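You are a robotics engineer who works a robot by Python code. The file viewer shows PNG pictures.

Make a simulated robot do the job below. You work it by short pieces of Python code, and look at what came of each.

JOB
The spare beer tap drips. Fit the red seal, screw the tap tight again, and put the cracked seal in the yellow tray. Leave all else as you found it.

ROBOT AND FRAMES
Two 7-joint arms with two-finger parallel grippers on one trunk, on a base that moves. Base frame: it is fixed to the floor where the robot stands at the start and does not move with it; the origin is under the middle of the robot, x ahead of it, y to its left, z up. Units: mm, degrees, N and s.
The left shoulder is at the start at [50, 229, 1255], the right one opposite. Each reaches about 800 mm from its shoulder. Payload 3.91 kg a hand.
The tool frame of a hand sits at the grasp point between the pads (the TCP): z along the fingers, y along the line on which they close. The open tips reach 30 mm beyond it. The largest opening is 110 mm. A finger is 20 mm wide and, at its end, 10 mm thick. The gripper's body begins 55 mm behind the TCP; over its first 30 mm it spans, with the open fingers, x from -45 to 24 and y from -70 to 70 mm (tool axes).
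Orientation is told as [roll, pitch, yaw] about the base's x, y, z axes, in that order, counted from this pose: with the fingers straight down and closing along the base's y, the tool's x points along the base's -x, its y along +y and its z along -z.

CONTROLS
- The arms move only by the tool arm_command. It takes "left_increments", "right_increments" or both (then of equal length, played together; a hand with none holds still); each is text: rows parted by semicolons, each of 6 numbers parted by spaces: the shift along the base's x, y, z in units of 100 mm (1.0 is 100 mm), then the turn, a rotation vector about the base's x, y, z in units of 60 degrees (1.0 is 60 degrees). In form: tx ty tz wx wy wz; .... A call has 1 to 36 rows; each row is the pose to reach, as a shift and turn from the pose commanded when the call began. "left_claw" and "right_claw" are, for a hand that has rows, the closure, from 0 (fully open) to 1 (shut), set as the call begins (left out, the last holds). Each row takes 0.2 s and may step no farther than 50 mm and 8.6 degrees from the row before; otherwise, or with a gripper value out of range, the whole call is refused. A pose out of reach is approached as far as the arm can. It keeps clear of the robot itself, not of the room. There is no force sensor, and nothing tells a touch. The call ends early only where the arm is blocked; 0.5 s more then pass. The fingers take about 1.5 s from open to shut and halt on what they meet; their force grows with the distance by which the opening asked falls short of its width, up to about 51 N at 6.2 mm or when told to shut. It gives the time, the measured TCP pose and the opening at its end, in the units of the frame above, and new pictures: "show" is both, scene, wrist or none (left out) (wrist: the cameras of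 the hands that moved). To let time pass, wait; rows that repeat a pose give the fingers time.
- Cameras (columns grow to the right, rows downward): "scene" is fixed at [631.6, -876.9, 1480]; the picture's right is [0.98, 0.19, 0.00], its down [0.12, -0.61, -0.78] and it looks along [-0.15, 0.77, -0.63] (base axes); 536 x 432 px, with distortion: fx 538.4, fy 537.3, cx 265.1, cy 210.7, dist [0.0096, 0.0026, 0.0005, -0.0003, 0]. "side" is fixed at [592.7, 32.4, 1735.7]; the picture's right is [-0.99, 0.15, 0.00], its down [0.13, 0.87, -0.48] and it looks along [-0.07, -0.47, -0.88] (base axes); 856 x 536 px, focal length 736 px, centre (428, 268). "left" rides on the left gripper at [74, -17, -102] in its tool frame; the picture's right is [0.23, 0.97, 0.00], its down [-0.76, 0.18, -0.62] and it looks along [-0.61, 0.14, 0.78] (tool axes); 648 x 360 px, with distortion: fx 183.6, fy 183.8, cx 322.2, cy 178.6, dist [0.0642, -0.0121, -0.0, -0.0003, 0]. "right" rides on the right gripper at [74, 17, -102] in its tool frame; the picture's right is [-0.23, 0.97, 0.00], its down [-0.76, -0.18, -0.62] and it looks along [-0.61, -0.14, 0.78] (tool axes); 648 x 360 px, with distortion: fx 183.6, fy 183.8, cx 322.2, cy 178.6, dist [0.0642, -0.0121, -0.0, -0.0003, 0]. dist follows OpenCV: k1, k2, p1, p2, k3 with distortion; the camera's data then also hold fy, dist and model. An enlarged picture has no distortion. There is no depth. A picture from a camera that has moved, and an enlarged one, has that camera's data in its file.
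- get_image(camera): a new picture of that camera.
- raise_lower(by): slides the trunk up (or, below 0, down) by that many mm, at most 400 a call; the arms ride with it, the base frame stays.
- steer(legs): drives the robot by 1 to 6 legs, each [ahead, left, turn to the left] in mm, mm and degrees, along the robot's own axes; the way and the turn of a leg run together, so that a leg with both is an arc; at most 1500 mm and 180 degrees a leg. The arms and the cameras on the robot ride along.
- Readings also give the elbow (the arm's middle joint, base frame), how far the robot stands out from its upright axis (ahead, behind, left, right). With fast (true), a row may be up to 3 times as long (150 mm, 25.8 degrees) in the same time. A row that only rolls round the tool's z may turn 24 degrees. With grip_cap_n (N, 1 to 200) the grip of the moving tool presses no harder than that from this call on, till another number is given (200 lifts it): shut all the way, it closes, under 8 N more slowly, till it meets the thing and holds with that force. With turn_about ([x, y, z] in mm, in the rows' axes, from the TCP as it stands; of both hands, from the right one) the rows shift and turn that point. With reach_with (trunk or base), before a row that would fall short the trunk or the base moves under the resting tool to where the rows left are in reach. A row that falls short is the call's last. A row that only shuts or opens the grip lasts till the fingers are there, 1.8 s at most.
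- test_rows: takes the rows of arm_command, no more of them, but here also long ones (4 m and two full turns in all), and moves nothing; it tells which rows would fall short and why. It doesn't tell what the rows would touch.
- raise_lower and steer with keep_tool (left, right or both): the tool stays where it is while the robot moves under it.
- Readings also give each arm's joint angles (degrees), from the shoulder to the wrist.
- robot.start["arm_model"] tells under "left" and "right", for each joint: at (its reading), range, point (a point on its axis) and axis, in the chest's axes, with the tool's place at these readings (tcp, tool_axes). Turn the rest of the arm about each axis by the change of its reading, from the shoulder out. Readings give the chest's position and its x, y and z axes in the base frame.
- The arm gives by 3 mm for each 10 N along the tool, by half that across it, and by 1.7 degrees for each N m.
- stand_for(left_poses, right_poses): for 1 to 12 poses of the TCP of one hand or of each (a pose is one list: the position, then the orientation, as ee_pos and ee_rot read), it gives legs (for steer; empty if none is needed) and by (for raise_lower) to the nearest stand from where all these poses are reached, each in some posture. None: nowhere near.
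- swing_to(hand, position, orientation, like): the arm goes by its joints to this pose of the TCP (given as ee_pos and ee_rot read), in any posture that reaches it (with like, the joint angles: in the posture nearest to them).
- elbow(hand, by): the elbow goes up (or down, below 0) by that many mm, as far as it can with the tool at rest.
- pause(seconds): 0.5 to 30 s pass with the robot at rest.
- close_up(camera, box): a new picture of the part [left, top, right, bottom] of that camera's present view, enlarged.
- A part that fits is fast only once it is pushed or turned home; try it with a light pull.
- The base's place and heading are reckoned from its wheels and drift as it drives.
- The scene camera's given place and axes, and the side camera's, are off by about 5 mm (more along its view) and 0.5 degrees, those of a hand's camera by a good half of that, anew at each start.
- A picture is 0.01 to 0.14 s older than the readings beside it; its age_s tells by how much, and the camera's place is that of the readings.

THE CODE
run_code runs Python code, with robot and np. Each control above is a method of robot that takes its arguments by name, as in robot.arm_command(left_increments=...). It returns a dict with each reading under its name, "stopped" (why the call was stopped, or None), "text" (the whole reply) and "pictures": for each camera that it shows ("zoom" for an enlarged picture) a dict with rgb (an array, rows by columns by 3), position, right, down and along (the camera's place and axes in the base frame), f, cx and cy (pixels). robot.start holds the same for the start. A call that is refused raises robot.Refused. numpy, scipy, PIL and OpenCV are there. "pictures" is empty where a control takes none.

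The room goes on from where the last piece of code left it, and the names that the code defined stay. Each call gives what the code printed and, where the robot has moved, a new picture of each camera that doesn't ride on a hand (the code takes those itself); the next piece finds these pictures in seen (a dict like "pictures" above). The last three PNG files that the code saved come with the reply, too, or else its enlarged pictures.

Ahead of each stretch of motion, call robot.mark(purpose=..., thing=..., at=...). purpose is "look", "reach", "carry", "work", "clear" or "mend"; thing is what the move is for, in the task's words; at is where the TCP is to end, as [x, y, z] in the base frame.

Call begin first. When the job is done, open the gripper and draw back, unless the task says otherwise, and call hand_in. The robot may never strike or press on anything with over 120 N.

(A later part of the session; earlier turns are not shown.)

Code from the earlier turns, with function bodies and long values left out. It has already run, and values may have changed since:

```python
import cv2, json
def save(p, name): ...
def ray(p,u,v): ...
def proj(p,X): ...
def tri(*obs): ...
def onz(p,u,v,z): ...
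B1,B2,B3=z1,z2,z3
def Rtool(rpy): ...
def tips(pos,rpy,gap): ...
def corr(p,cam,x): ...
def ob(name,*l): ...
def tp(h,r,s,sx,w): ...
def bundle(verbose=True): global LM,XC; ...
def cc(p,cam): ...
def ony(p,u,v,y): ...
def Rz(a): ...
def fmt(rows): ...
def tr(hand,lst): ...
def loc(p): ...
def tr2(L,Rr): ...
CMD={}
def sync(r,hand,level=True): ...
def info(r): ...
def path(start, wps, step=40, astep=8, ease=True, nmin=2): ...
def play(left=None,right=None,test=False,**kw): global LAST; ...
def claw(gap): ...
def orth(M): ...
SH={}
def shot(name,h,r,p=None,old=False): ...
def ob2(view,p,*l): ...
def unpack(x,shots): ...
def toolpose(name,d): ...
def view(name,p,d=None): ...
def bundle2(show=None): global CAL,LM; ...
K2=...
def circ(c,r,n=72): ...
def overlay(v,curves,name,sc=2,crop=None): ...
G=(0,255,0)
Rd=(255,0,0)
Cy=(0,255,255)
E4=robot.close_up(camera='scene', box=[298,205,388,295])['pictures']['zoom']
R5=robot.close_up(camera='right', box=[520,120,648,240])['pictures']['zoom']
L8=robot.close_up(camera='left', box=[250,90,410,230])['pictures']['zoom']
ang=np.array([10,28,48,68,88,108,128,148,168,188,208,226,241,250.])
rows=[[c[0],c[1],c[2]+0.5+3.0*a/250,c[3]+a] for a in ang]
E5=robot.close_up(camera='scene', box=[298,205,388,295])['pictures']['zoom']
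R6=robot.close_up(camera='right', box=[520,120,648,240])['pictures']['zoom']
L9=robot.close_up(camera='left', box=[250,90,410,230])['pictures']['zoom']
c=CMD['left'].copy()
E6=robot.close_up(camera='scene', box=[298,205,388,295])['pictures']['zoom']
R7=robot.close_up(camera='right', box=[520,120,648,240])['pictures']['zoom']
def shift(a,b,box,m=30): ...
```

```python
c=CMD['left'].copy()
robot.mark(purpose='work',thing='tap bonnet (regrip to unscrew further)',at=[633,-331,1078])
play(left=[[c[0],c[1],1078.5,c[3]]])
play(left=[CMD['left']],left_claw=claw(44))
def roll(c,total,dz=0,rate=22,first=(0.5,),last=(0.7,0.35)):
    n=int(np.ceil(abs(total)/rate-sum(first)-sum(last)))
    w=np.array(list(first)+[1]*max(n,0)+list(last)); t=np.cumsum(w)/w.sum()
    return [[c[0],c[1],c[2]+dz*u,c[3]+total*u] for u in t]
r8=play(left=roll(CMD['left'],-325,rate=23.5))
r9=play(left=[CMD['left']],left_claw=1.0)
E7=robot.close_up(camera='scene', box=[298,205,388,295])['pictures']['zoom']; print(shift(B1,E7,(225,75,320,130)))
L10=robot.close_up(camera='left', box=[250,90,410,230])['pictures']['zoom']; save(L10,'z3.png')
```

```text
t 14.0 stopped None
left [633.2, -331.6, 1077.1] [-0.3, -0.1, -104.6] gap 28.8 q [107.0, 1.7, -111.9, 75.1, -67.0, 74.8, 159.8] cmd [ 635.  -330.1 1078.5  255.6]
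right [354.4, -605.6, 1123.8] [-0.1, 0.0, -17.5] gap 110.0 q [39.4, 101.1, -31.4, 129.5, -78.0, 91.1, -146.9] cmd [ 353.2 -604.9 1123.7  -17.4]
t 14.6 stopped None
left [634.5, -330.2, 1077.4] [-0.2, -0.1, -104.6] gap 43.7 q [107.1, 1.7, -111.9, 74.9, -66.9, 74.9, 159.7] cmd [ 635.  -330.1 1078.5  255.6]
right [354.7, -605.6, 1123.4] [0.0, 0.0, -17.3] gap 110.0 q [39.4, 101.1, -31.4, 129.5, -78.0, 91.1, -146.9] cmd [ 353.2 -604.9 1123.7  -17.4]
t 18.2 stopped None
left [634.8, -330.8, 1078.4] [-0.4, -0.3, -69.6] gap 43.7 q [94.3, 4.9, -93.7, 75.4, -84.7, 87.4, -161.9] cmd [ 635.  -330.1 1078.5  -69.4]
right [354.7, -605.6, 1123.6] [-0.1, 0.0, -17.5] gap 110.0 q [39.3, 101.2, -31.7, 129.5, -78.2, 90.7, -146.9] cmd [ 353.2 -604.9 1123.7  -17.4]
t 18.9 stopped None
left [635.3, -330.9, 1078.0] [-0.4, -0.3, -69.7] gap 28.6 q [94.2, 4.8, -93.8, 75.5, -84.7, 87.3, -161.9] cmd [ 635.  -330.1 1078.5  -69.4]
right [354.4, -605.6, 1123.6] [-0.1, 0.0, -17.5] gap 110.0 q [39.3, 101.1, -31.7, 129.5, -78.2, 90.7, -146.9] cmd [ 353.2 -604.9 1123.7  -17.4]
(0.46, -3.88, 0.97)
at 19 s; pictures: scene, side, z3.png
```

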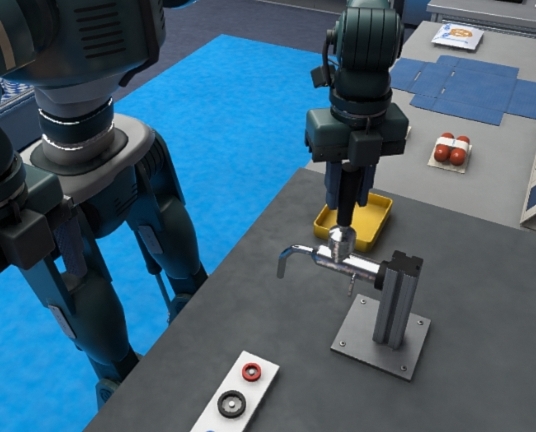

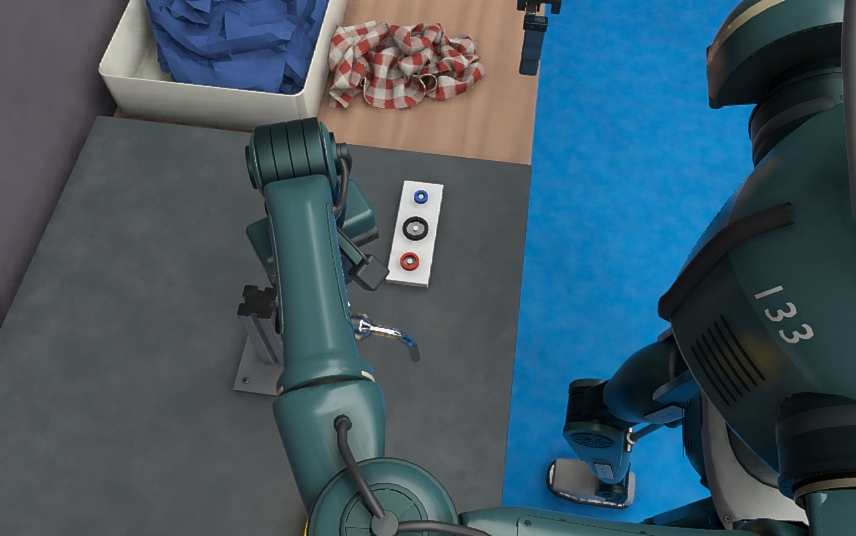

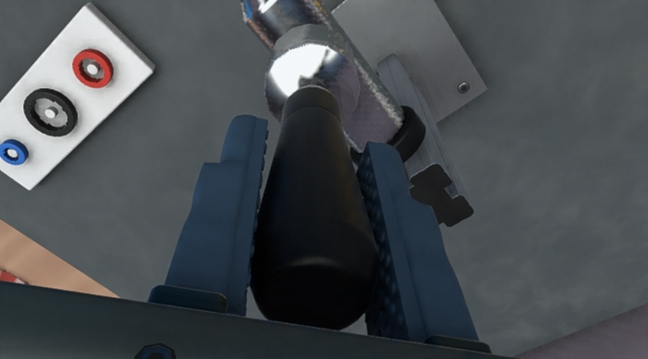

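```python
robot.mark(purpose='work',thing='tap bonnet (unscrew)',at=[633,-331,1083])
c=CMD['left'].copy()
rows=np.array(roll(c,325,dz=5.0,rate=21))
n=len(rows); u=np.minimum(1,np.arange(1,n+1)/5)
rows[:,0]+=u*(634.0-c[0]); rows[:,1]+=u*(-330.9-c[1])
r10=play(left=rows)
E8=robot.close_up(camera='scene', box=[298,205,388,295])['pictures']['zoom']; print(shift(B1,E8,(225,75,320,130))); save(E8,'z1.png')
R8=robot.close_up(camera='right', box=[520,120,648,240])['pictures']['zoom']; save(R8,'z2.png')
L11=robot.close_up(camera='left', box=[250,90,410,230])['pictures']['zoom']; save(L11,'z3.png')
```

```text
t 22.7 stopped None
left [632.8, -331.9, 1078.7] [-0.5, -0.1, -104.3] gap 28.6 q [107.4, 1.5, -112.0, 75.1, -66.6, 74.9, 160.2] cmd [ 634.  -330.9 1083.5  255.6]
right [355.2, -605.4, 1123.6] [-0.1, 0.0, -17.5] gap 110.0 q [39.4, 101.1, -31.4, 129.5, -78.0, 91.0, -146.9] cmd [ 353.2 -604.9 1123.7  -17.4]
(0.81, -7.5, 0.97)
at 23 s; pictures: scene, side, z1.png, z2.png, z3.png
```

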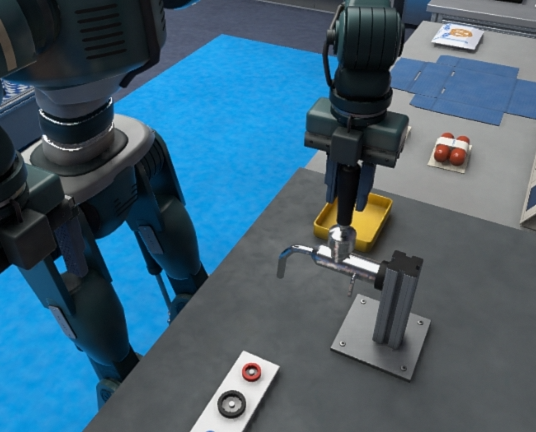

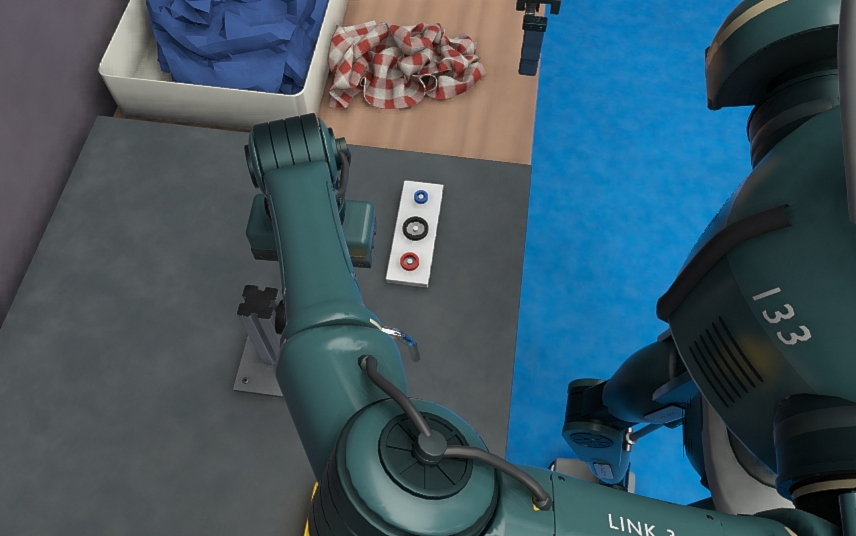

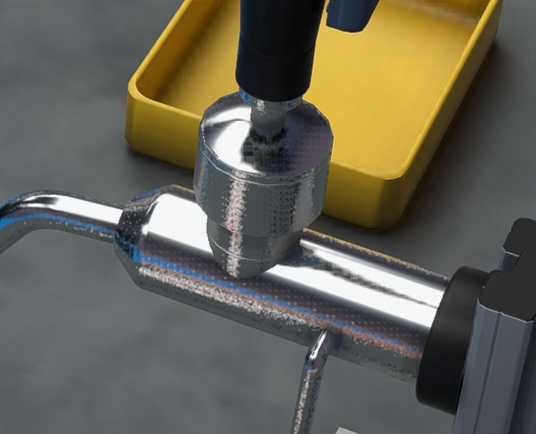

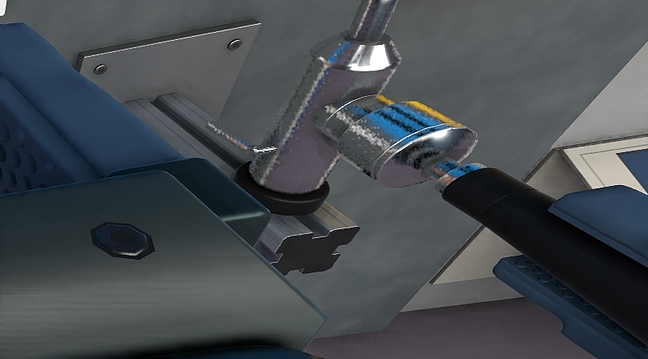

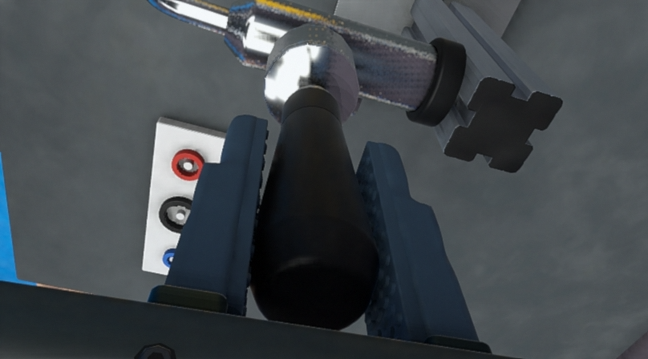

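```python
robot.mark(purpose='work',thing='tap bonnet (regrip to unscrew further)',at=[633,-331,1080])
c=CMD['left'].copy()
play(left=[[c[0],c[1],1080.0,c[3]]])
play(left=[CMD['left']],left_claw=claw(44))
play(left=roll(CMD['left'],-325,rate=23.5))
r11=play(left=[CMD['left']],left_claw=1.0)
E9=robot.close_up(camera='scene', box=[298,205,388,295])['pictures']['zoom']; print(shift(B1,E9,(225,75,320,130)))
robot.mark(purpose='work',thing='tap bonnet (unscrew)',at=[633,-331,1085])
r12=play(left=roll(CMD['left'],325,dz=5.0,rate=21))
E10=robot.close_up(camera='scene', box=[298,205,388,295])['pictures']['zoom']; print(shift(B1,E10,(225,75,320,130))); save(E10,'z1.png')
R9=robot.close_up(camera='right', box=[520,120,648,240])['pictures']['zoom']; save(R9,'z2.png')
L12=robot.close_up(camera='left', box=[250,90,410,230])['pictures']['zoom']; save(L12,'z3.png')
```

```text
t 23.0 stopped None
left [632.8, -331.9, 1078.7] [-0.5, -0.1, -104.2] gap 28.6 q [107.3, 1.4, -112.0, 75.0, -66.6, 74.9, 160.2] cmd [ 634.  -330.9 1080.   255.6]
right [354.3, -604.3, 1123.6] [0.0, 0.1, -17.5] gap 110.0 q [39.4, 101.1, -31.4, 129.5, -78.0, 91.0, -146.9] cmd [ 353.2 -604.9 1123.7  -17.4]
t 23.9 stopped None
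left [632.9, -332.1, 1080.3] [-0.3, -0.1, -104.7] gap 43.6 q [107.3, 1.3, -111.9, 74.7, -66.6, 75.1, 159.6] cmd [ 634.  -330.9 1080.   255.6]
right [353.9, -604.7, 1123.2] [0.0, 0.1, -17.5] gap 110.0 q [39.3, 101.1, -31.5, 129.5, -78.0, 91.0, -146.9] cmd [ 353.2 -604.9 1123.7  -17.4]
t 27.5 stopped None
left [632.7, -332.9, 1078.8] [-0.3, -0.3, -69.9] gap 43.6 q [94.1, 4.6, -93.3, 75.4, -85.0, 87.9, -161.8] cmd [ 634.  -330.9 1080.   -69.4]
right [354.0, -604.6, 1123.4] [0.1, 0.0, -17.3] gap 110.0 q [39.3, 101.1, -31.6, 129.5, -78.2, 90.8, -146.9] cmd [ 353.2 -604.9 1123.7  -17.4]
t 28.2 stopped None
left [633.0, -332.8, 1078.8] [-0.3, -0.3, -69.9] gap 28.6 q [94.1, 4.6, -93.3, 75.3, -85.0, 87.9, -161.8] cmd [ 634.  -330.9 1080.   -69.4]
right [354.0, -604.6, 1123.4] [0.1, 0.0, -17.3] gap 110.0 q [39.3, 101.1, -31.6, 129.5, -78.2, 90.8, -146.9] cmd [ 353.2 -604.9 1123.7  -17.4]
(0.77, -7.45, 0.97)
t 32.0 stopped None
left [634.1, -332.1, 1081.6] [-0.3, -0.1, -104.8] gap 28.3 q [107.8, 1.4, -112.3, 75.0, -66.0, 74.8, 159.4] cmd [ 634.  -330.9 1085.   255.6]
right [354.5, -604.7, 1123.2] [0.1, 0.1, -17.3] gap 110.0 q [39.3, 101.1, -31.5, 129.5, -78.1, 91.0, -146.9] cmd [ 353.2 -604.9 1123.7  -17.4]
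(1.46, -11.17, 0.97)
at 32 s; pictures: scene, side, z1.png, z2.png, z3.png
```

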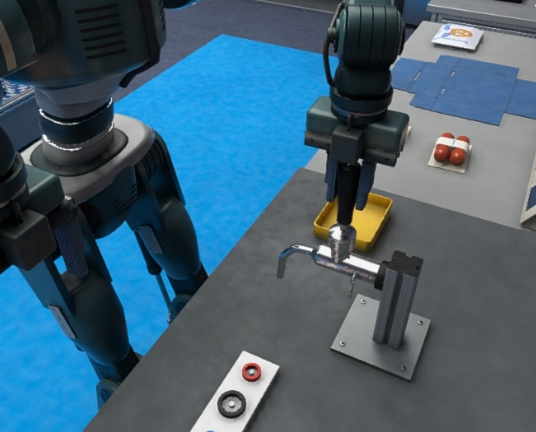

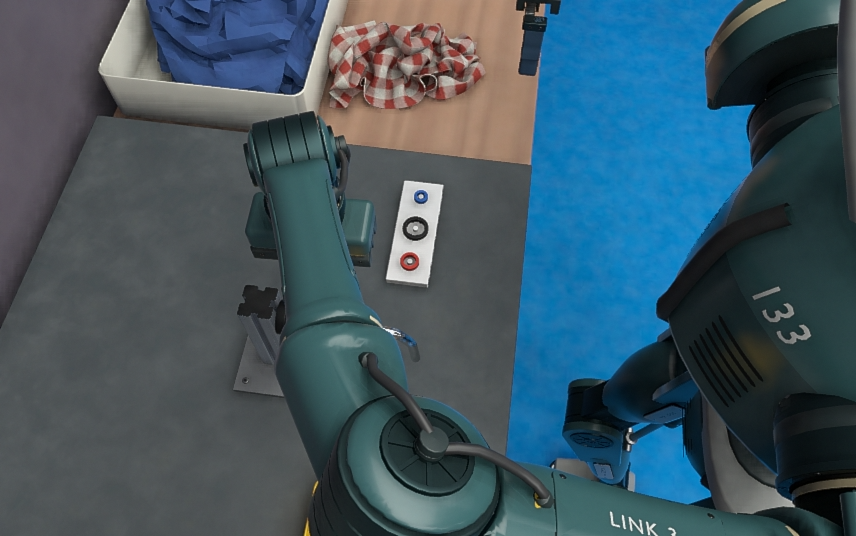

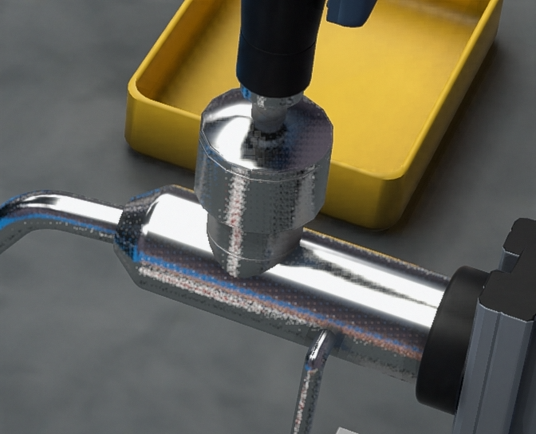

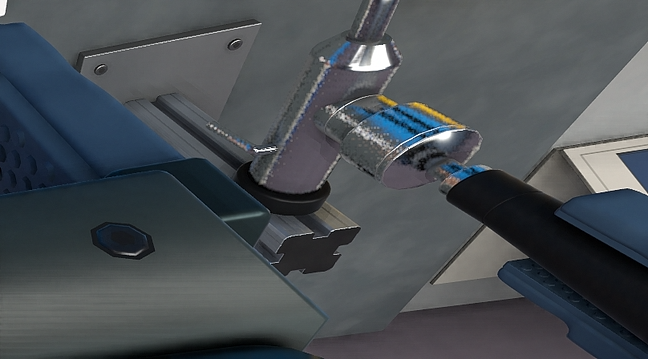

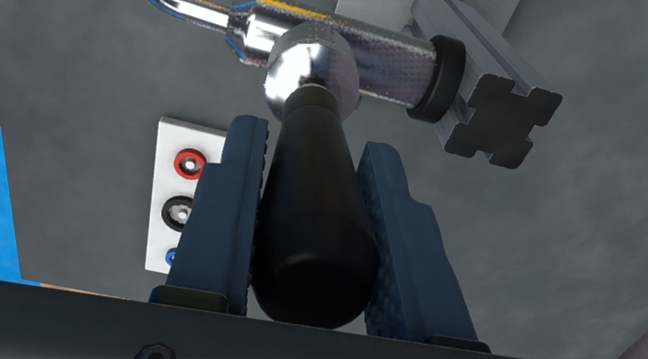

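```python
def rise(name=None):
    e=robot.close_up(camera='scene', box=[298,205,388,295])['pictures']['zoom']; s=shift(B1,e,(225,75,320,130),m=45)
    if name: save(e,name)
    print('shift',s,'rise mm',round(-s[1]/2.71,2)); return -s[1]/2.71,e
def rewind(z,total):
    c=CMD['left'].copy()
    play(left=[[c[0],c[1],z,c[3]]])
    play(left=[CMD['left']],left_claw=claw(44))
    play(left=roll(CMD['left'],total,rate=23.5))
    return play(left=[CMD['left']],left_claw=1.0)
robot.mark(purpose='work',thing='tap bonnet (regrip to unscrew further)',at=[633,-331,1081])
rewind(1081.5,-325); rise()
robot.mark(purpose='work',thing='tap bonnet (unscrew)',at=[633,-331,1087])
r13=play(left=roll(CMD['left'],325,dz=5.5,rate=21))
_,E11=rise('z1.png')
R10=robot.close_up(camera='right', box=[520,120,648,240])['pictures']['zoom']; save(R10,'z2.png')
L13=robot.close_up(camera='left', box=[250,90,410,230])['pictures']['zoom']; save(L13,'z3.png')
```

```text
t 32.5 stopped None
left [634.1, -332.1, 1081.6] [-0.3, -0.2, -104.8] gap 28.3 q [107.7, 1.4, -112.3, 74.9, -66.0, 74.8, 159.3] cmd [ 634.  -330.9 1081.5  255.6]
right [354.1, -604.6, 1123.4] [0.1, 0.0, -17.3] gap 110.0 q [39.3, 101.1, -31.5, 129.5, -78.1, 90.9, -146.9] cmd [ 353.2 -604.9 1123.7  -17.4]
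t 33.1 stopped None
left [634.6, -332.4, 1082.1] [-0.4, 0.0, -104.4] gap 44.8 q [107.7, 1.4, -112.3, 74.8, -65.9, 74.8, 159.7] cmd [ 634.  -330.9 1081.5  255.6]
right [353.9, -604.6, 1123.2] [0.0, 0.0, -17.4] gap 110.0 q [39.3, 101.1, -31.5, 129.5, -78.1, 90.9, -146.9] cmd [ 353.2 -604.9 1123.7  -17.4]
t 36.8 stopped None
left [633.6, -332.2, 1082.0] [-0.2, -0.1, -69.7] gap 44.8 q [94.9, 4.5, -93.4, 75.3, -84.4, 88.2, -161.8] cmd [ 634.  -330.9 1081.5  -69.4]
right [354.0, -604.6, 1123.3] [0.0, 0.1, -17.4] gap 110.0 q [39.5, 101.0, -31.1, 129.4, -77.8, 91.4, -146.9] cmd [ 353.2 -604.9 1123.7  -17.4]
t 37.3 stopped None
left [634.1, -331.9, 1082.0] [-0.2, -0.1, -69.7] gap 28.8 q [94.9, 4.6, -93.4, 75.3, -84.4, 88.2, -161.8] cmd [ 634.  -330.9 1081.5  -69.4]
right [354.1, -604.6, 1123.4] [0.0, 0.1, -17.4] gap 110.0 q [39.5, 101.0, -31.1, 129.4, -77.8, 91.4, -146.8] cmd [ 353.2 -604.9 1123.7  -17.4]
shift (1.29, -11.14, 0.97) rise mm 4.11
t 41.3 stopped None
left [633.5, -332.2, 1085.9] [-0.2, -0.1, -104.5] gap 28.3 q [107.7, 1.7, -111.2, 75.1, -66.8, 75.6, 160.2] cmd [ 634.  -330.9 1087.   255.6]
right [354.0, -604.6, 1123.4] [-0.1, -0.1, -17.5] gap 110.0 q [39.3, 101.1, -31.5, 129.5, -78.1, 90.9, -146.9] cmd [ 353.2 -604.9 1123.7  -17.4]
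shift (2.41, -23.34, 0.97) rise mm 8.61
at 41 s; pictures: scene, side, z1.png, z2.png, z3.png
```

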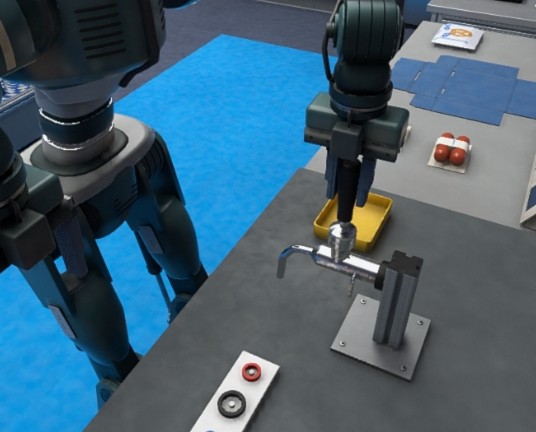

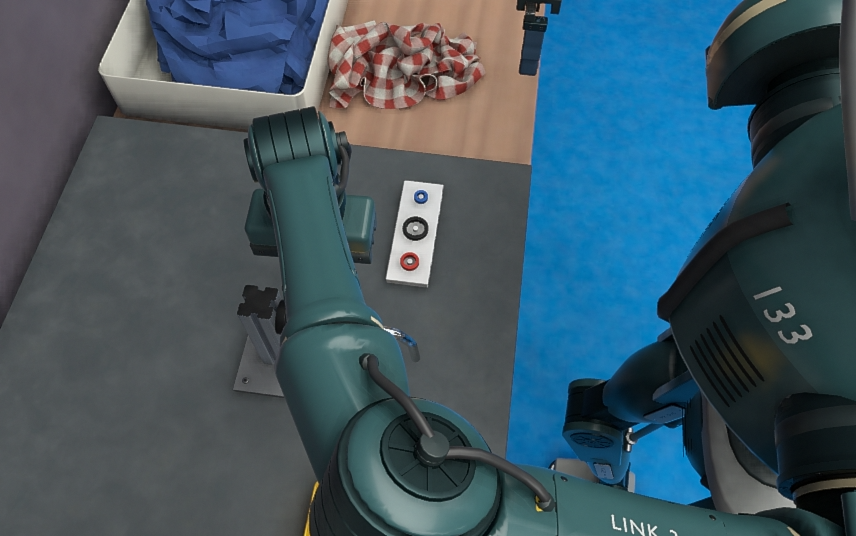

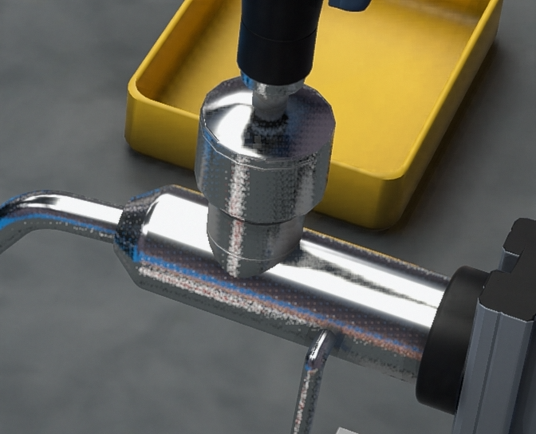

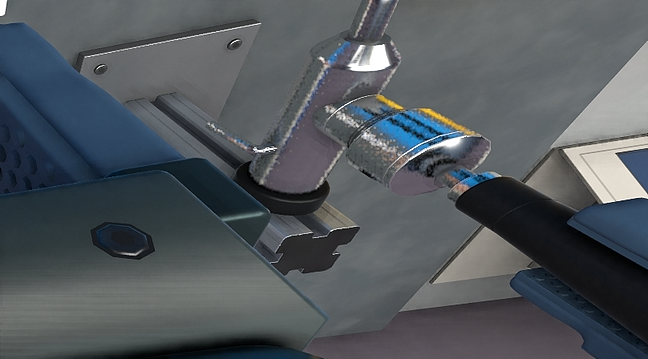

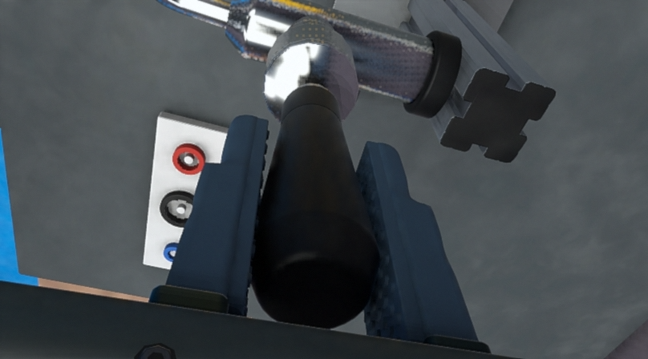

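```python
FREE=CMD['left'].copy()
robot.mark(purpose='carry',thing='tap bonnet',at=[633,-331,1135])
r14=play(left=path(FREE,[FREE+[0,0,48,0]],step=13))
E12=robot.close_up(camera='scene', box=[298,185,388,275])['pictures']['zoom']; save(E12,'z1.png')
R11=robot.close_up(camera='right', box=[535,130,648,220])['pictures']['zoom']; save(R11,'z2.png')
L14=robot.close_up(camera='left', box=[275,70,365,140])['pictures']['zoom']; save(L14,'z3.png')
```

```text
t 42.5 stopped None
left [631.8, -331.8, 1135.8] [-0.2, -0.2, -104.6] gap 28.3 q [111.8, 2.1, -108.1, 73.7, -63.8, 80.6, 158.9] cmd [ 634.  -330.9 1135.   255.6]
right [354.0, -604.6, 1123.3] [-0.1, 0.0, -17.4] gap 110.0 q [39.3, 101.1, -31.5, 129.5, -78.1, 90.9, -146.9] cmd [ 353.2 -604.9 1123.7  -17.4]
at 43 s; pictures: scene, side, z1.png, z2.png, z3.png
```

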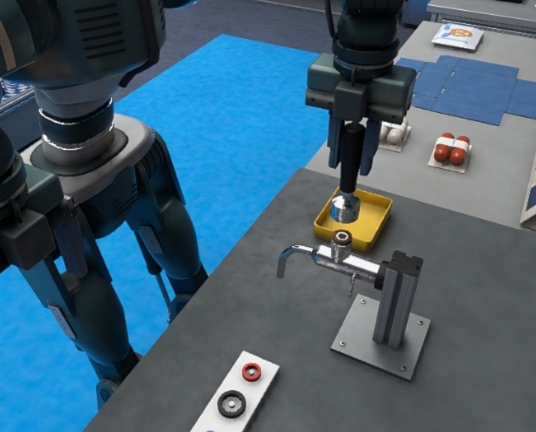

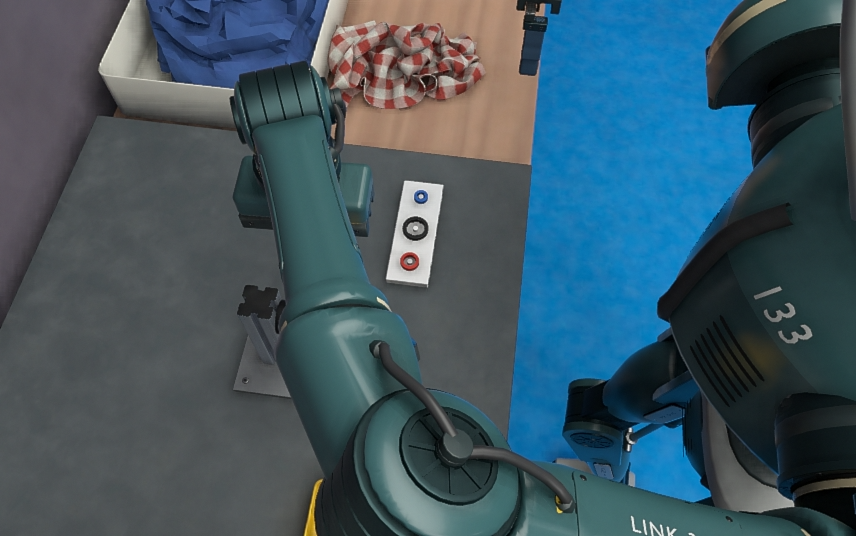

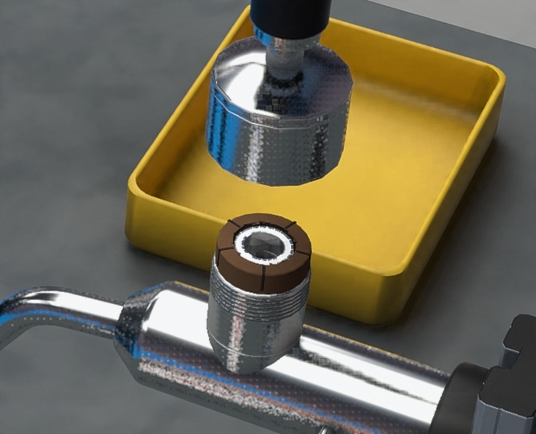

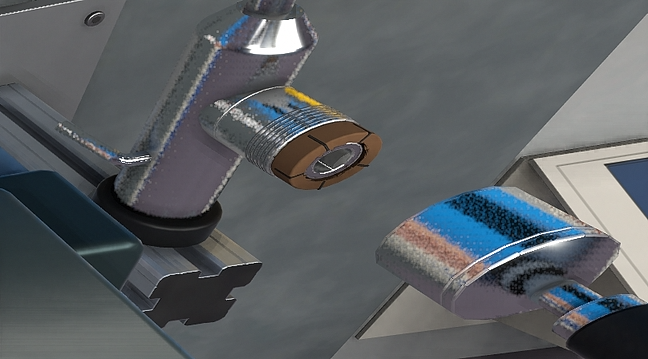

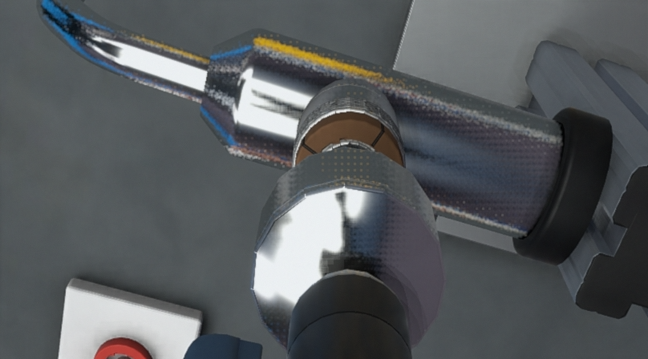

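```python
shot('l3','left',r14,L14); shot('r3','right',r14,R11)
print(SH['l3'][1],SH['r3'][1],SH['r1'][1])
print(tri((view('scene',E12),264,240),(view('r1',R11),336,160)))
for zt in (987,):
    C=np.array([633.3,-331.3,zt])
    cur=[(circ(C,13),G),(circ(C,8),Rd),(circ(C-[0,0,7],13),Cy),(circ(C-[0,0,7],14),(255,255,0))]
    overlay(view('scene',E12),cur,'z1.png',5,[190,190,340,340]); overlay(view('r1',R11),cur,'z2.png',5,[230,80,410,220]); overlay(view('l3',L14),cur,'z3.png',5,[270,70,430,210])
```

```text
[ 632.21973051 -330.98369759 1135.66819503] [ 353.45507205 -603.94332094 1123.00027759] [ 353.7673889  -604.29650394 1123.0593885 ]
(array([ 633.2, -329.8,  991.8]), [0.6, 0.6])
at 43 s; pictures: z1.png, z2.png, z3.png
```

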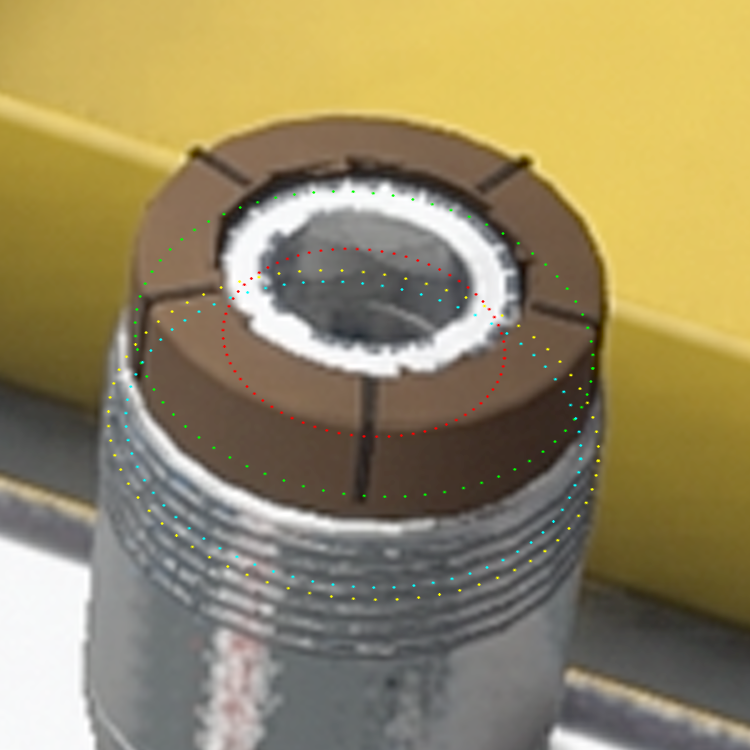

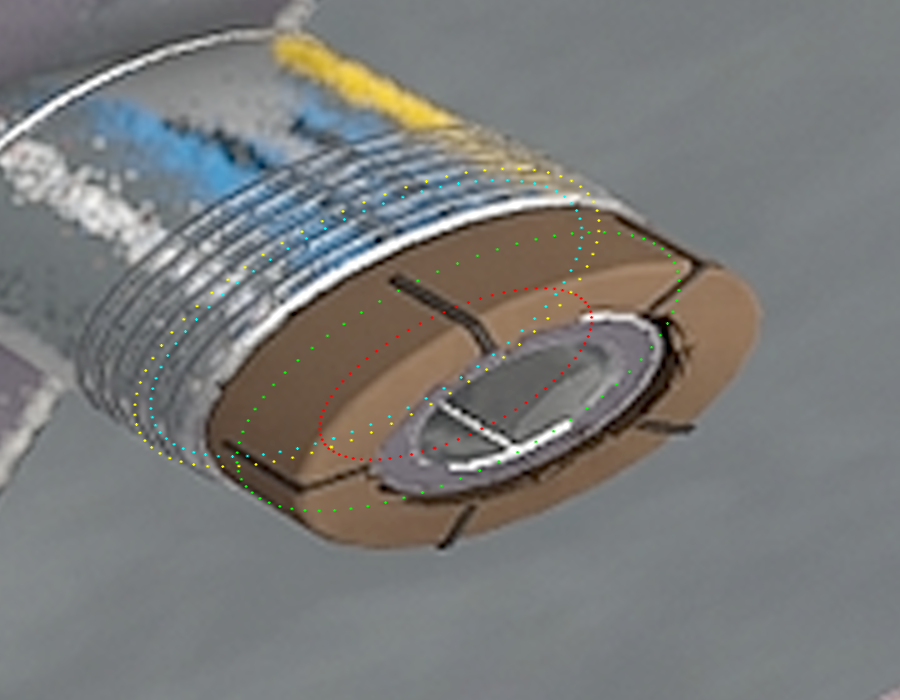

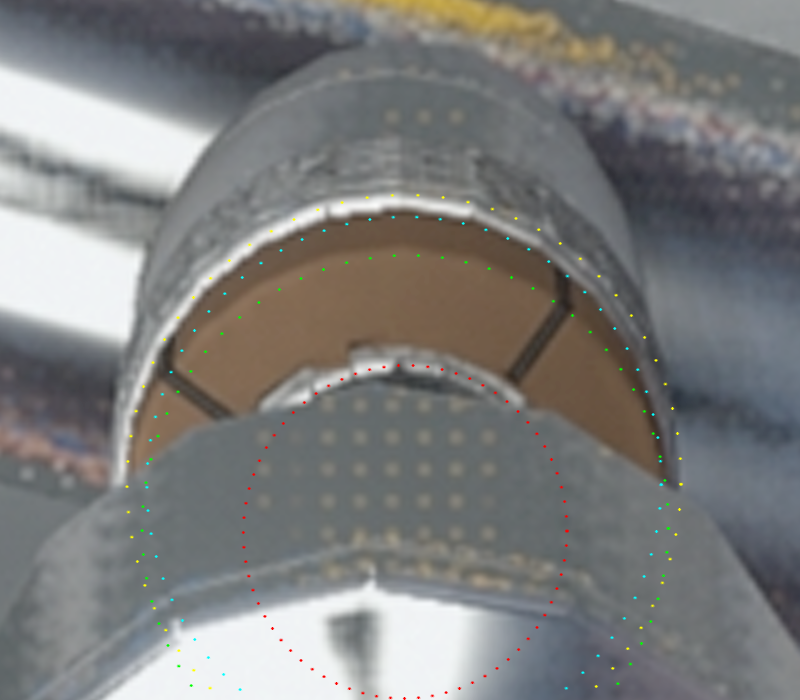

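```python
CMD['right']=np.array([354.0,-604.6,1123.4,-17.4])
PARK=np.array([612,120,1135,255.6])
YR=-60
lp=path(CMD['left'],[PARK],step=40)
rp=path(CMD['right'],[[590,-373,1085,-55],[626,-338,1062,YR],[633.3,-330.7,1042,YR]],step=32)
print(len(lp),len(rp))
play(left=lp,right=rp,test=True)
more=[[633.3,-330.7,1017,YR],[633.3,-330.7,1050,YR],[645,-200,1030,YR],[648,-115,900,YR],[648,-115,865,YR],[648,-115,950,YR],[520,-220,1000,YR],[490,-350,980,YR],[529.5,-460.7,900,YR],[529.5,-460.7,862,YR]]
play(left=[PARK],right=[CMD['right'],rp[-1]]+more,test=True)
```

```text
13 15
15 rows: every row is in reach
12 rows: every row is in reach
at 43 s; pictures: scene, side
```

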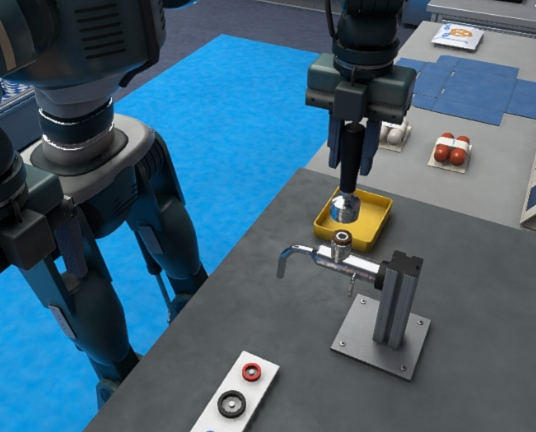

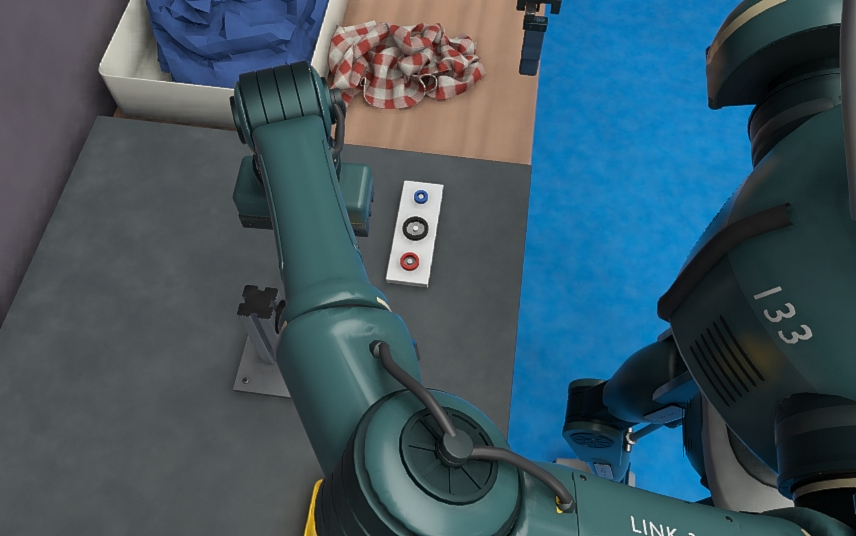

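```python
robot.mark(purpose='reach',thing='cracked seal',at=[633,-331,1017])
r15=play(left=lp,right=rp,right_claw=claw(42))
R12=robot.close_up(camera='right', box=[270,85,380,175])['pictures']['zoom']; save(R12,'z1.png')
E13=robot.close_up(camera='scene', box=[298,185,388,275])['pictures']['zoom']; save(E13,'z2.png')
D1=robot.close_up(camera='side', box=[265,265,405,355])['pictures']['zoom']; save(D1,'z3.png')
shot('r4','right',r15,R12); print(SH['r4'][1])
SC=np.array([633.3,-330.7,992])
print(proj(view('r4',R12),SC),proj(view('scene',E13),SC),proj(view('side',D1),SC))
```

```text
t 46.0 stopped None
left [610.1, 119.5, 1134.0] [-0.2, -0.1, -104.6] gap 28.3 q [132.2, 89.2, -118.3, 124.7, -81.4, 101.1, 129.1] cmd [ 612.   120.  1135.   255.6]
right [633.3, -330.4, 1041.7] [-0.2, 0.2, -59.9] gap 42.1 q [78.8, 18.6, -79.3, 87.5, -100.8, 96.7, -70.2] cmd [ 633.3 -330.7 1042.   -60. ]
[ 633.34179998 -330.21780969 1041.43951632]
[[332.88324771 193.6453105 ]] [[263.9313258  243.45599582]] [[419.07521361 251.65289738]]
at 46 s; pictures: scene, side, z1.png, z2.png, z3.png
```

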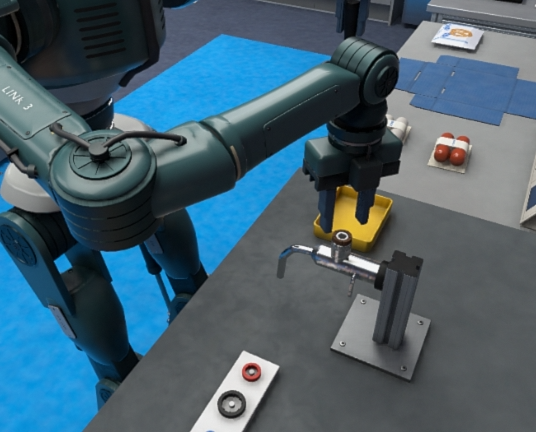

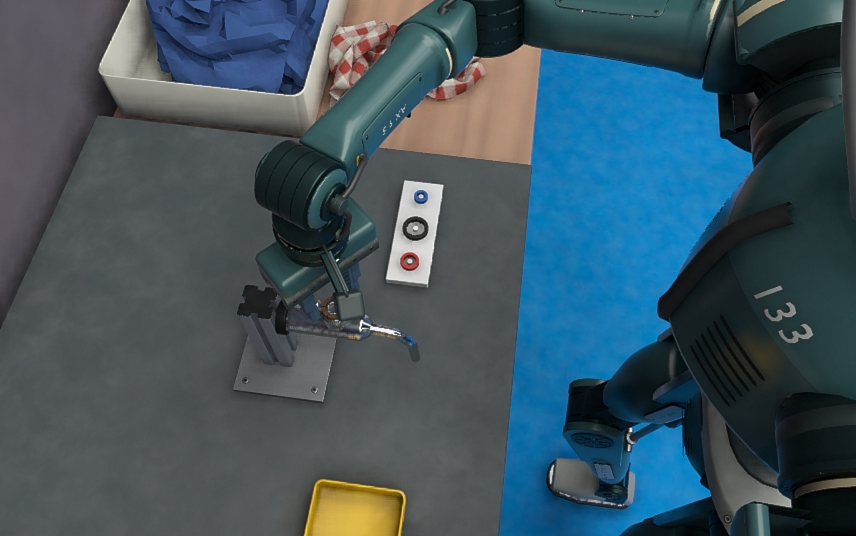

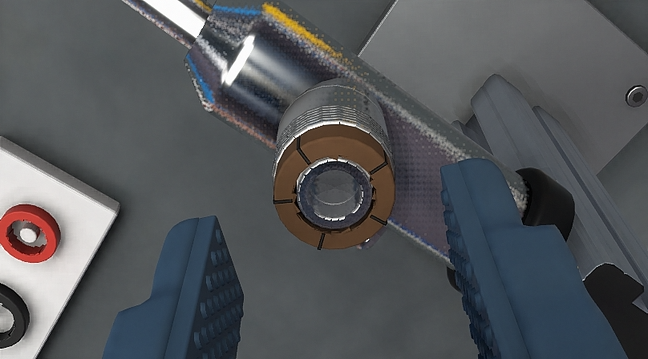

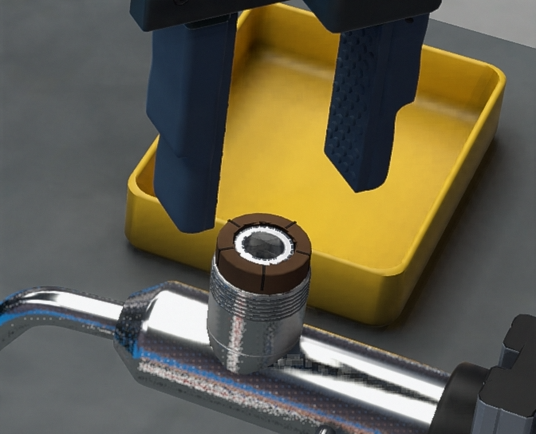

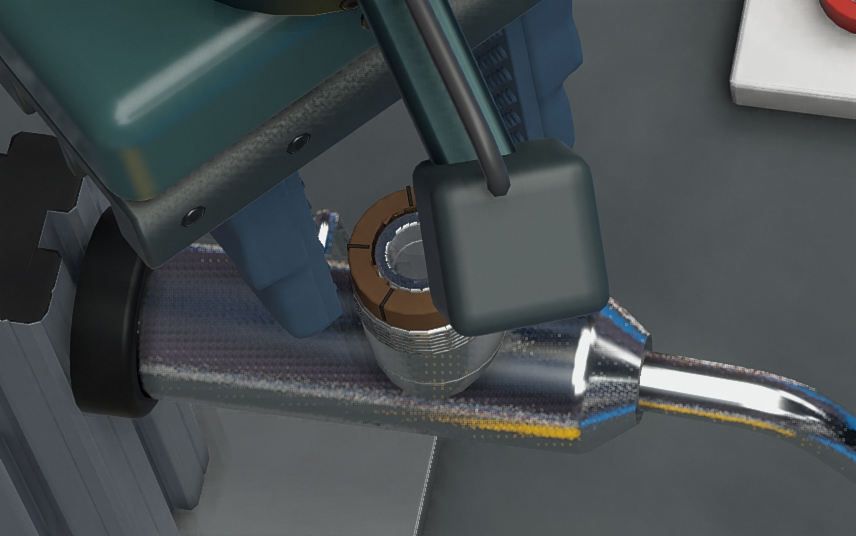

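```python
ob2('r4',R12,('sealtop',334,193.5,1.2),('screw2',636,96,1.5),('redpin',28,235,1.5),('bc2',120,206,3))
ob2('scene',E13,('sealtop',264,244.3,1.2)); ob2('side',D1,('sealtop',419,252,2.5)); ob2('r1',R11,('sealtop',336,161,1.5))
K2+=[('r4',R12,'r4',(-1,1,0),217,215,4),('r4',R12,'r4',(-1,-1,0),244,297,4),('r4',R12,'r4',(1,1,0),441,159,4),
     ('scene',E13,'r4',(1,1,0),324,153,2.5),('scene',E13,'r4',(1,-1,0),355,193,2.5),('scene',E13,'r4',(-1,-1,0),216,230,2.5)]
del SH['l3'],SH['r3']
bundle2()
SC=LM['sealtop']; pos,R=toolpose('r4',CAL); print('tool',pos.round(2),'seal in tool',(R.T@(SC-pos)).round(2))
def fing(pos,R,gap,n=12):
    out=[]
    for s in (1,-1):
        y=s*(gap/2+CAL['tip'][0]); 
        out+= [pos+R@np.array([x,y,30]) for x in np.linspace(-10,10,n)]+[pos+R@np.array([x,y,z]) for x in (-10,10) for z in np.linspace(10,30,n)]
    return np.array(out)
cur=[(circ(SC,13.4),G),(circ(SC,8),Rd),(circ(SC-[0,0,7],13.4),Cy),(circ(SC-[0,0,7],14),(255,255,0)),(fing(pos,R,42.1),G)]
overlay(view('scene',E13),cur,'z1.png',3,[140,100,410,340]); overlay(view('r4',R12),cur,'z2.png',3,[180,90,500,320]); overlay(view('side',D1),cur,'z3.png',3,[250,160,520,400])
```

```text
[[ 1.750e+00  4.500e+00 -1.201e+01 -3.400e-01  3.600e-01  3.900e-01]
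 [ 1.300e+00  1.370e+00 -7.520e+00 -2.400e-01  3.700e-01  1.500e-01]
 [-2.280e+00 -1.850e+00  3.860e+00 -7.000e-02 -1.100e-01  1.500e-01]
 [-4.330e+00  4.390e+00  1.940e+00 -2.900e-01 -0.000e+00 -1.000e-02]] tip [ 0.84 -0.23  0.82] drift [-4.5   0.6  -0.44] cost 29.1 173
l0 [-0.07 -0.   -0.37  0.04 -0.02 -0.02]
r0 [ 0.    0.04  0.08  0.   -0.02  0.03]
l1 [-0.71 -0.12  0.13 -0.02  0.08 -0.05]
r1 [ 0.11  0.06 -0.06  0.04  0.02 -0.04]
l2 [ 0.61  0.1   0.13  0.01 -0.03  0.05]
r4 [ 0.   -0.05  0.07 -0.05  0.02  0.02]
bc1 [ 510.1 -423.3  828.7] [0.9 0.9 1.9]
bc2 [ 566.5 -440.7  829.5] [0.8 0.9 1.9]
blackpin [ 513.2 -513.2  836.7] [0.8 0.9 1.7]
bluepin [ 496.7 -566.   836.3] [0.9 1.4 2.3]
bonnettop [ 633.7 -330.7  994.5] [0.8 1.  1.7]
handletop [ 633.1 -331.1 1104.7] [0.6 0.7 1.4]
posttop [ 718.5 -356.9  979.4] [0.8 0.8 1.7]
redpin [ 529.5 -460.7  836.9] [0.7 0.8 1.7]
screw1 [ 679.2 -297.1  827.7] [0.8 0.8 1.8]
screw2 [ 766.9 -324.4  828.4] [0.9 0.8 2. ]
screw3 [ 651.7 -384.7  827.3] [1.1 1.  2. ]
sealtop [ 633.3 -330.9  991.9] [0.5 0.6 1.4]
spout [ 545.7 -303.   867.6] [1.2 1.1 2.1]
tcL [534.1  78.4 812.9] [2.6 2.5 3.9]
tcR [ 318.  -611.6  811.6] [1.6 3.  4.8]
res 68 bc2 r4 [-2.6  5.8]
tool [ 633.34 -330.27 1041.51] seal in tool [-0.59 -0.1  49.64]
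at 46 s; pictures: z1.png, z2.png, z3.png
```

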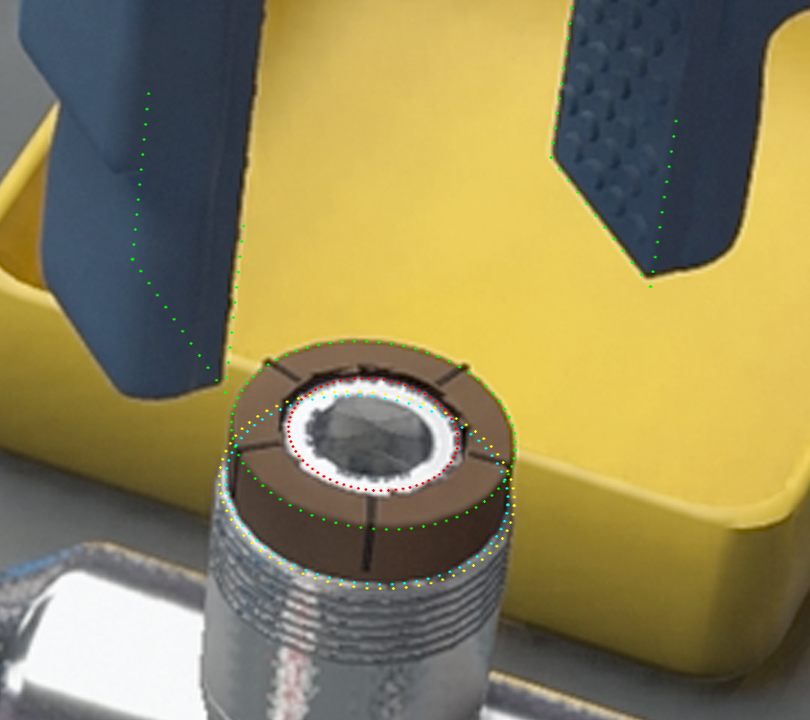

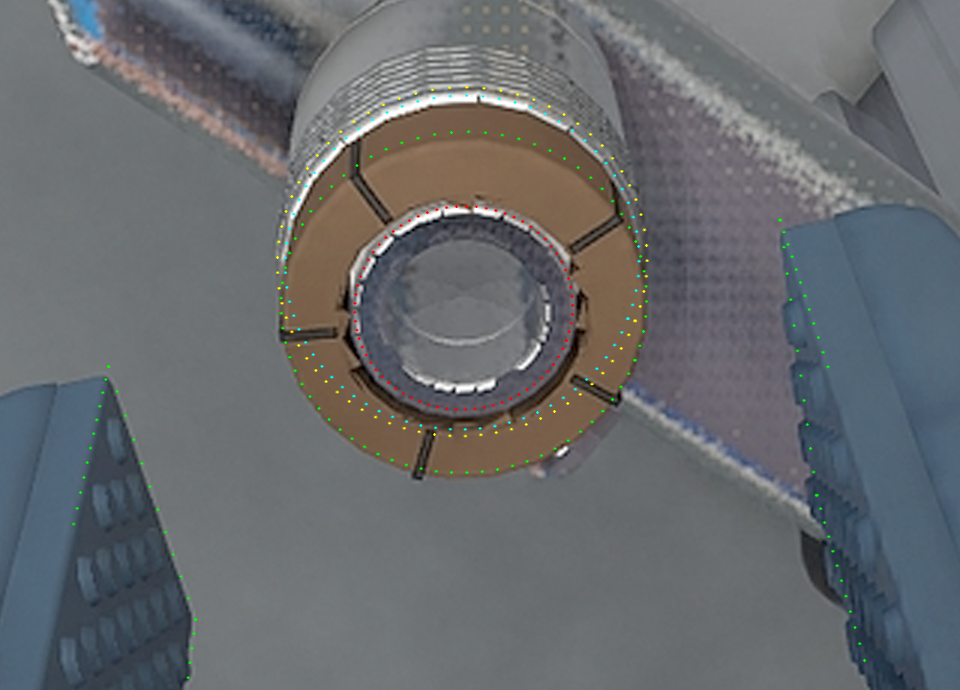

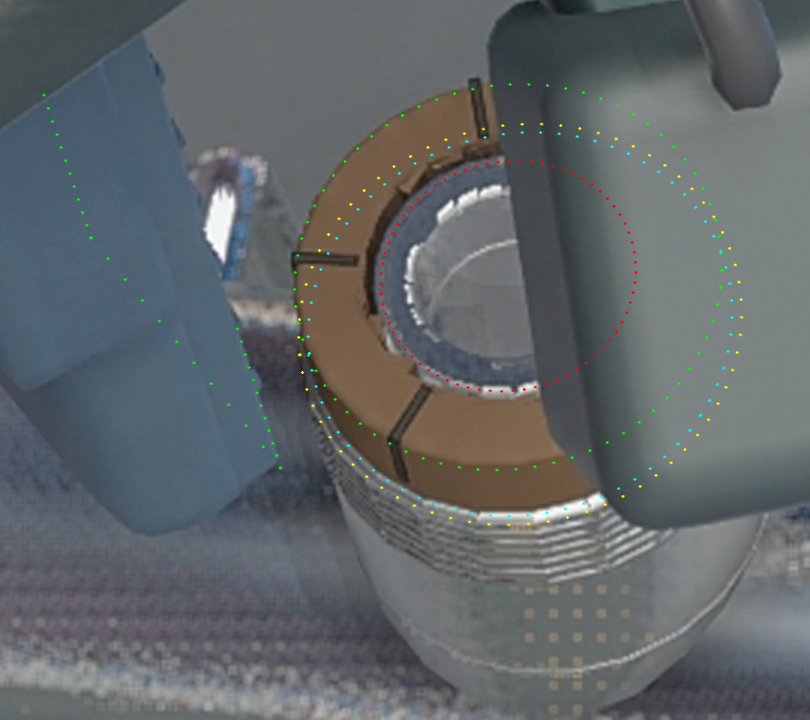

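```python
r16=play(right=path(CMD['right'],[[633.6,-331.2,1016.7,YR]],step=14))
def rshots(tag,r,box=[270,85,380,175]):
    a=robot.close_up(camera='right', box=box)['pictures']['zoom']
    b=robot.close_up(camera='scene', box=[298,185,388,275])['pictures']['zoom']
    c=robot.close_up(camera='side', box=[265,265,405,355])['pictures']['zoom']
    shot(tag,'right',r,a); return a,b,c
R13,E14,D2=rshots('r5',r16)
pos,R=toolpose('r5',CAL); print(pos,(R.T@(SC-pos)).round(2))
cur=[(circ(SC,13.4),G),(circ(SC-[0,0,7],13.4),Cy),(fing(pos,R,42.1),G)]
overlay(view('scene',E14),cur,'z1.png',3,[140,130,410,370]); overlay(view('r5',R13),cur,'z2.png',3,[180,110,500,340]); overlay(view('side',D2),cur,'z3.png',3,[250,160,520,400])
```

```text
t 47.1 stopped None
left [610.2, 119.4, 1134.0] [-0.2, -0.1, -104.6] gap 28.3 q [132.2, 89.2, -118.3, 124.7, -81.4, 101.1, 129.1] cmd [ 612.   120.  1135.   255.6]
right [634.0, -331.3, 1016.3] [-0.2, 0.2, -59.9] gap 42.1 q [76.6, 18.7, -80.8, 86.8, -102.8, 94.2, -70.8] cmd [ 633.6 -331.2 1016.7  -60. ]
[ 633.56982085 -330.90607693 1016.38719635] [ 0.11 -0.1  24.51]
at 47 s; pictures: scene, side, z1.png, z2.png, z3.png
```

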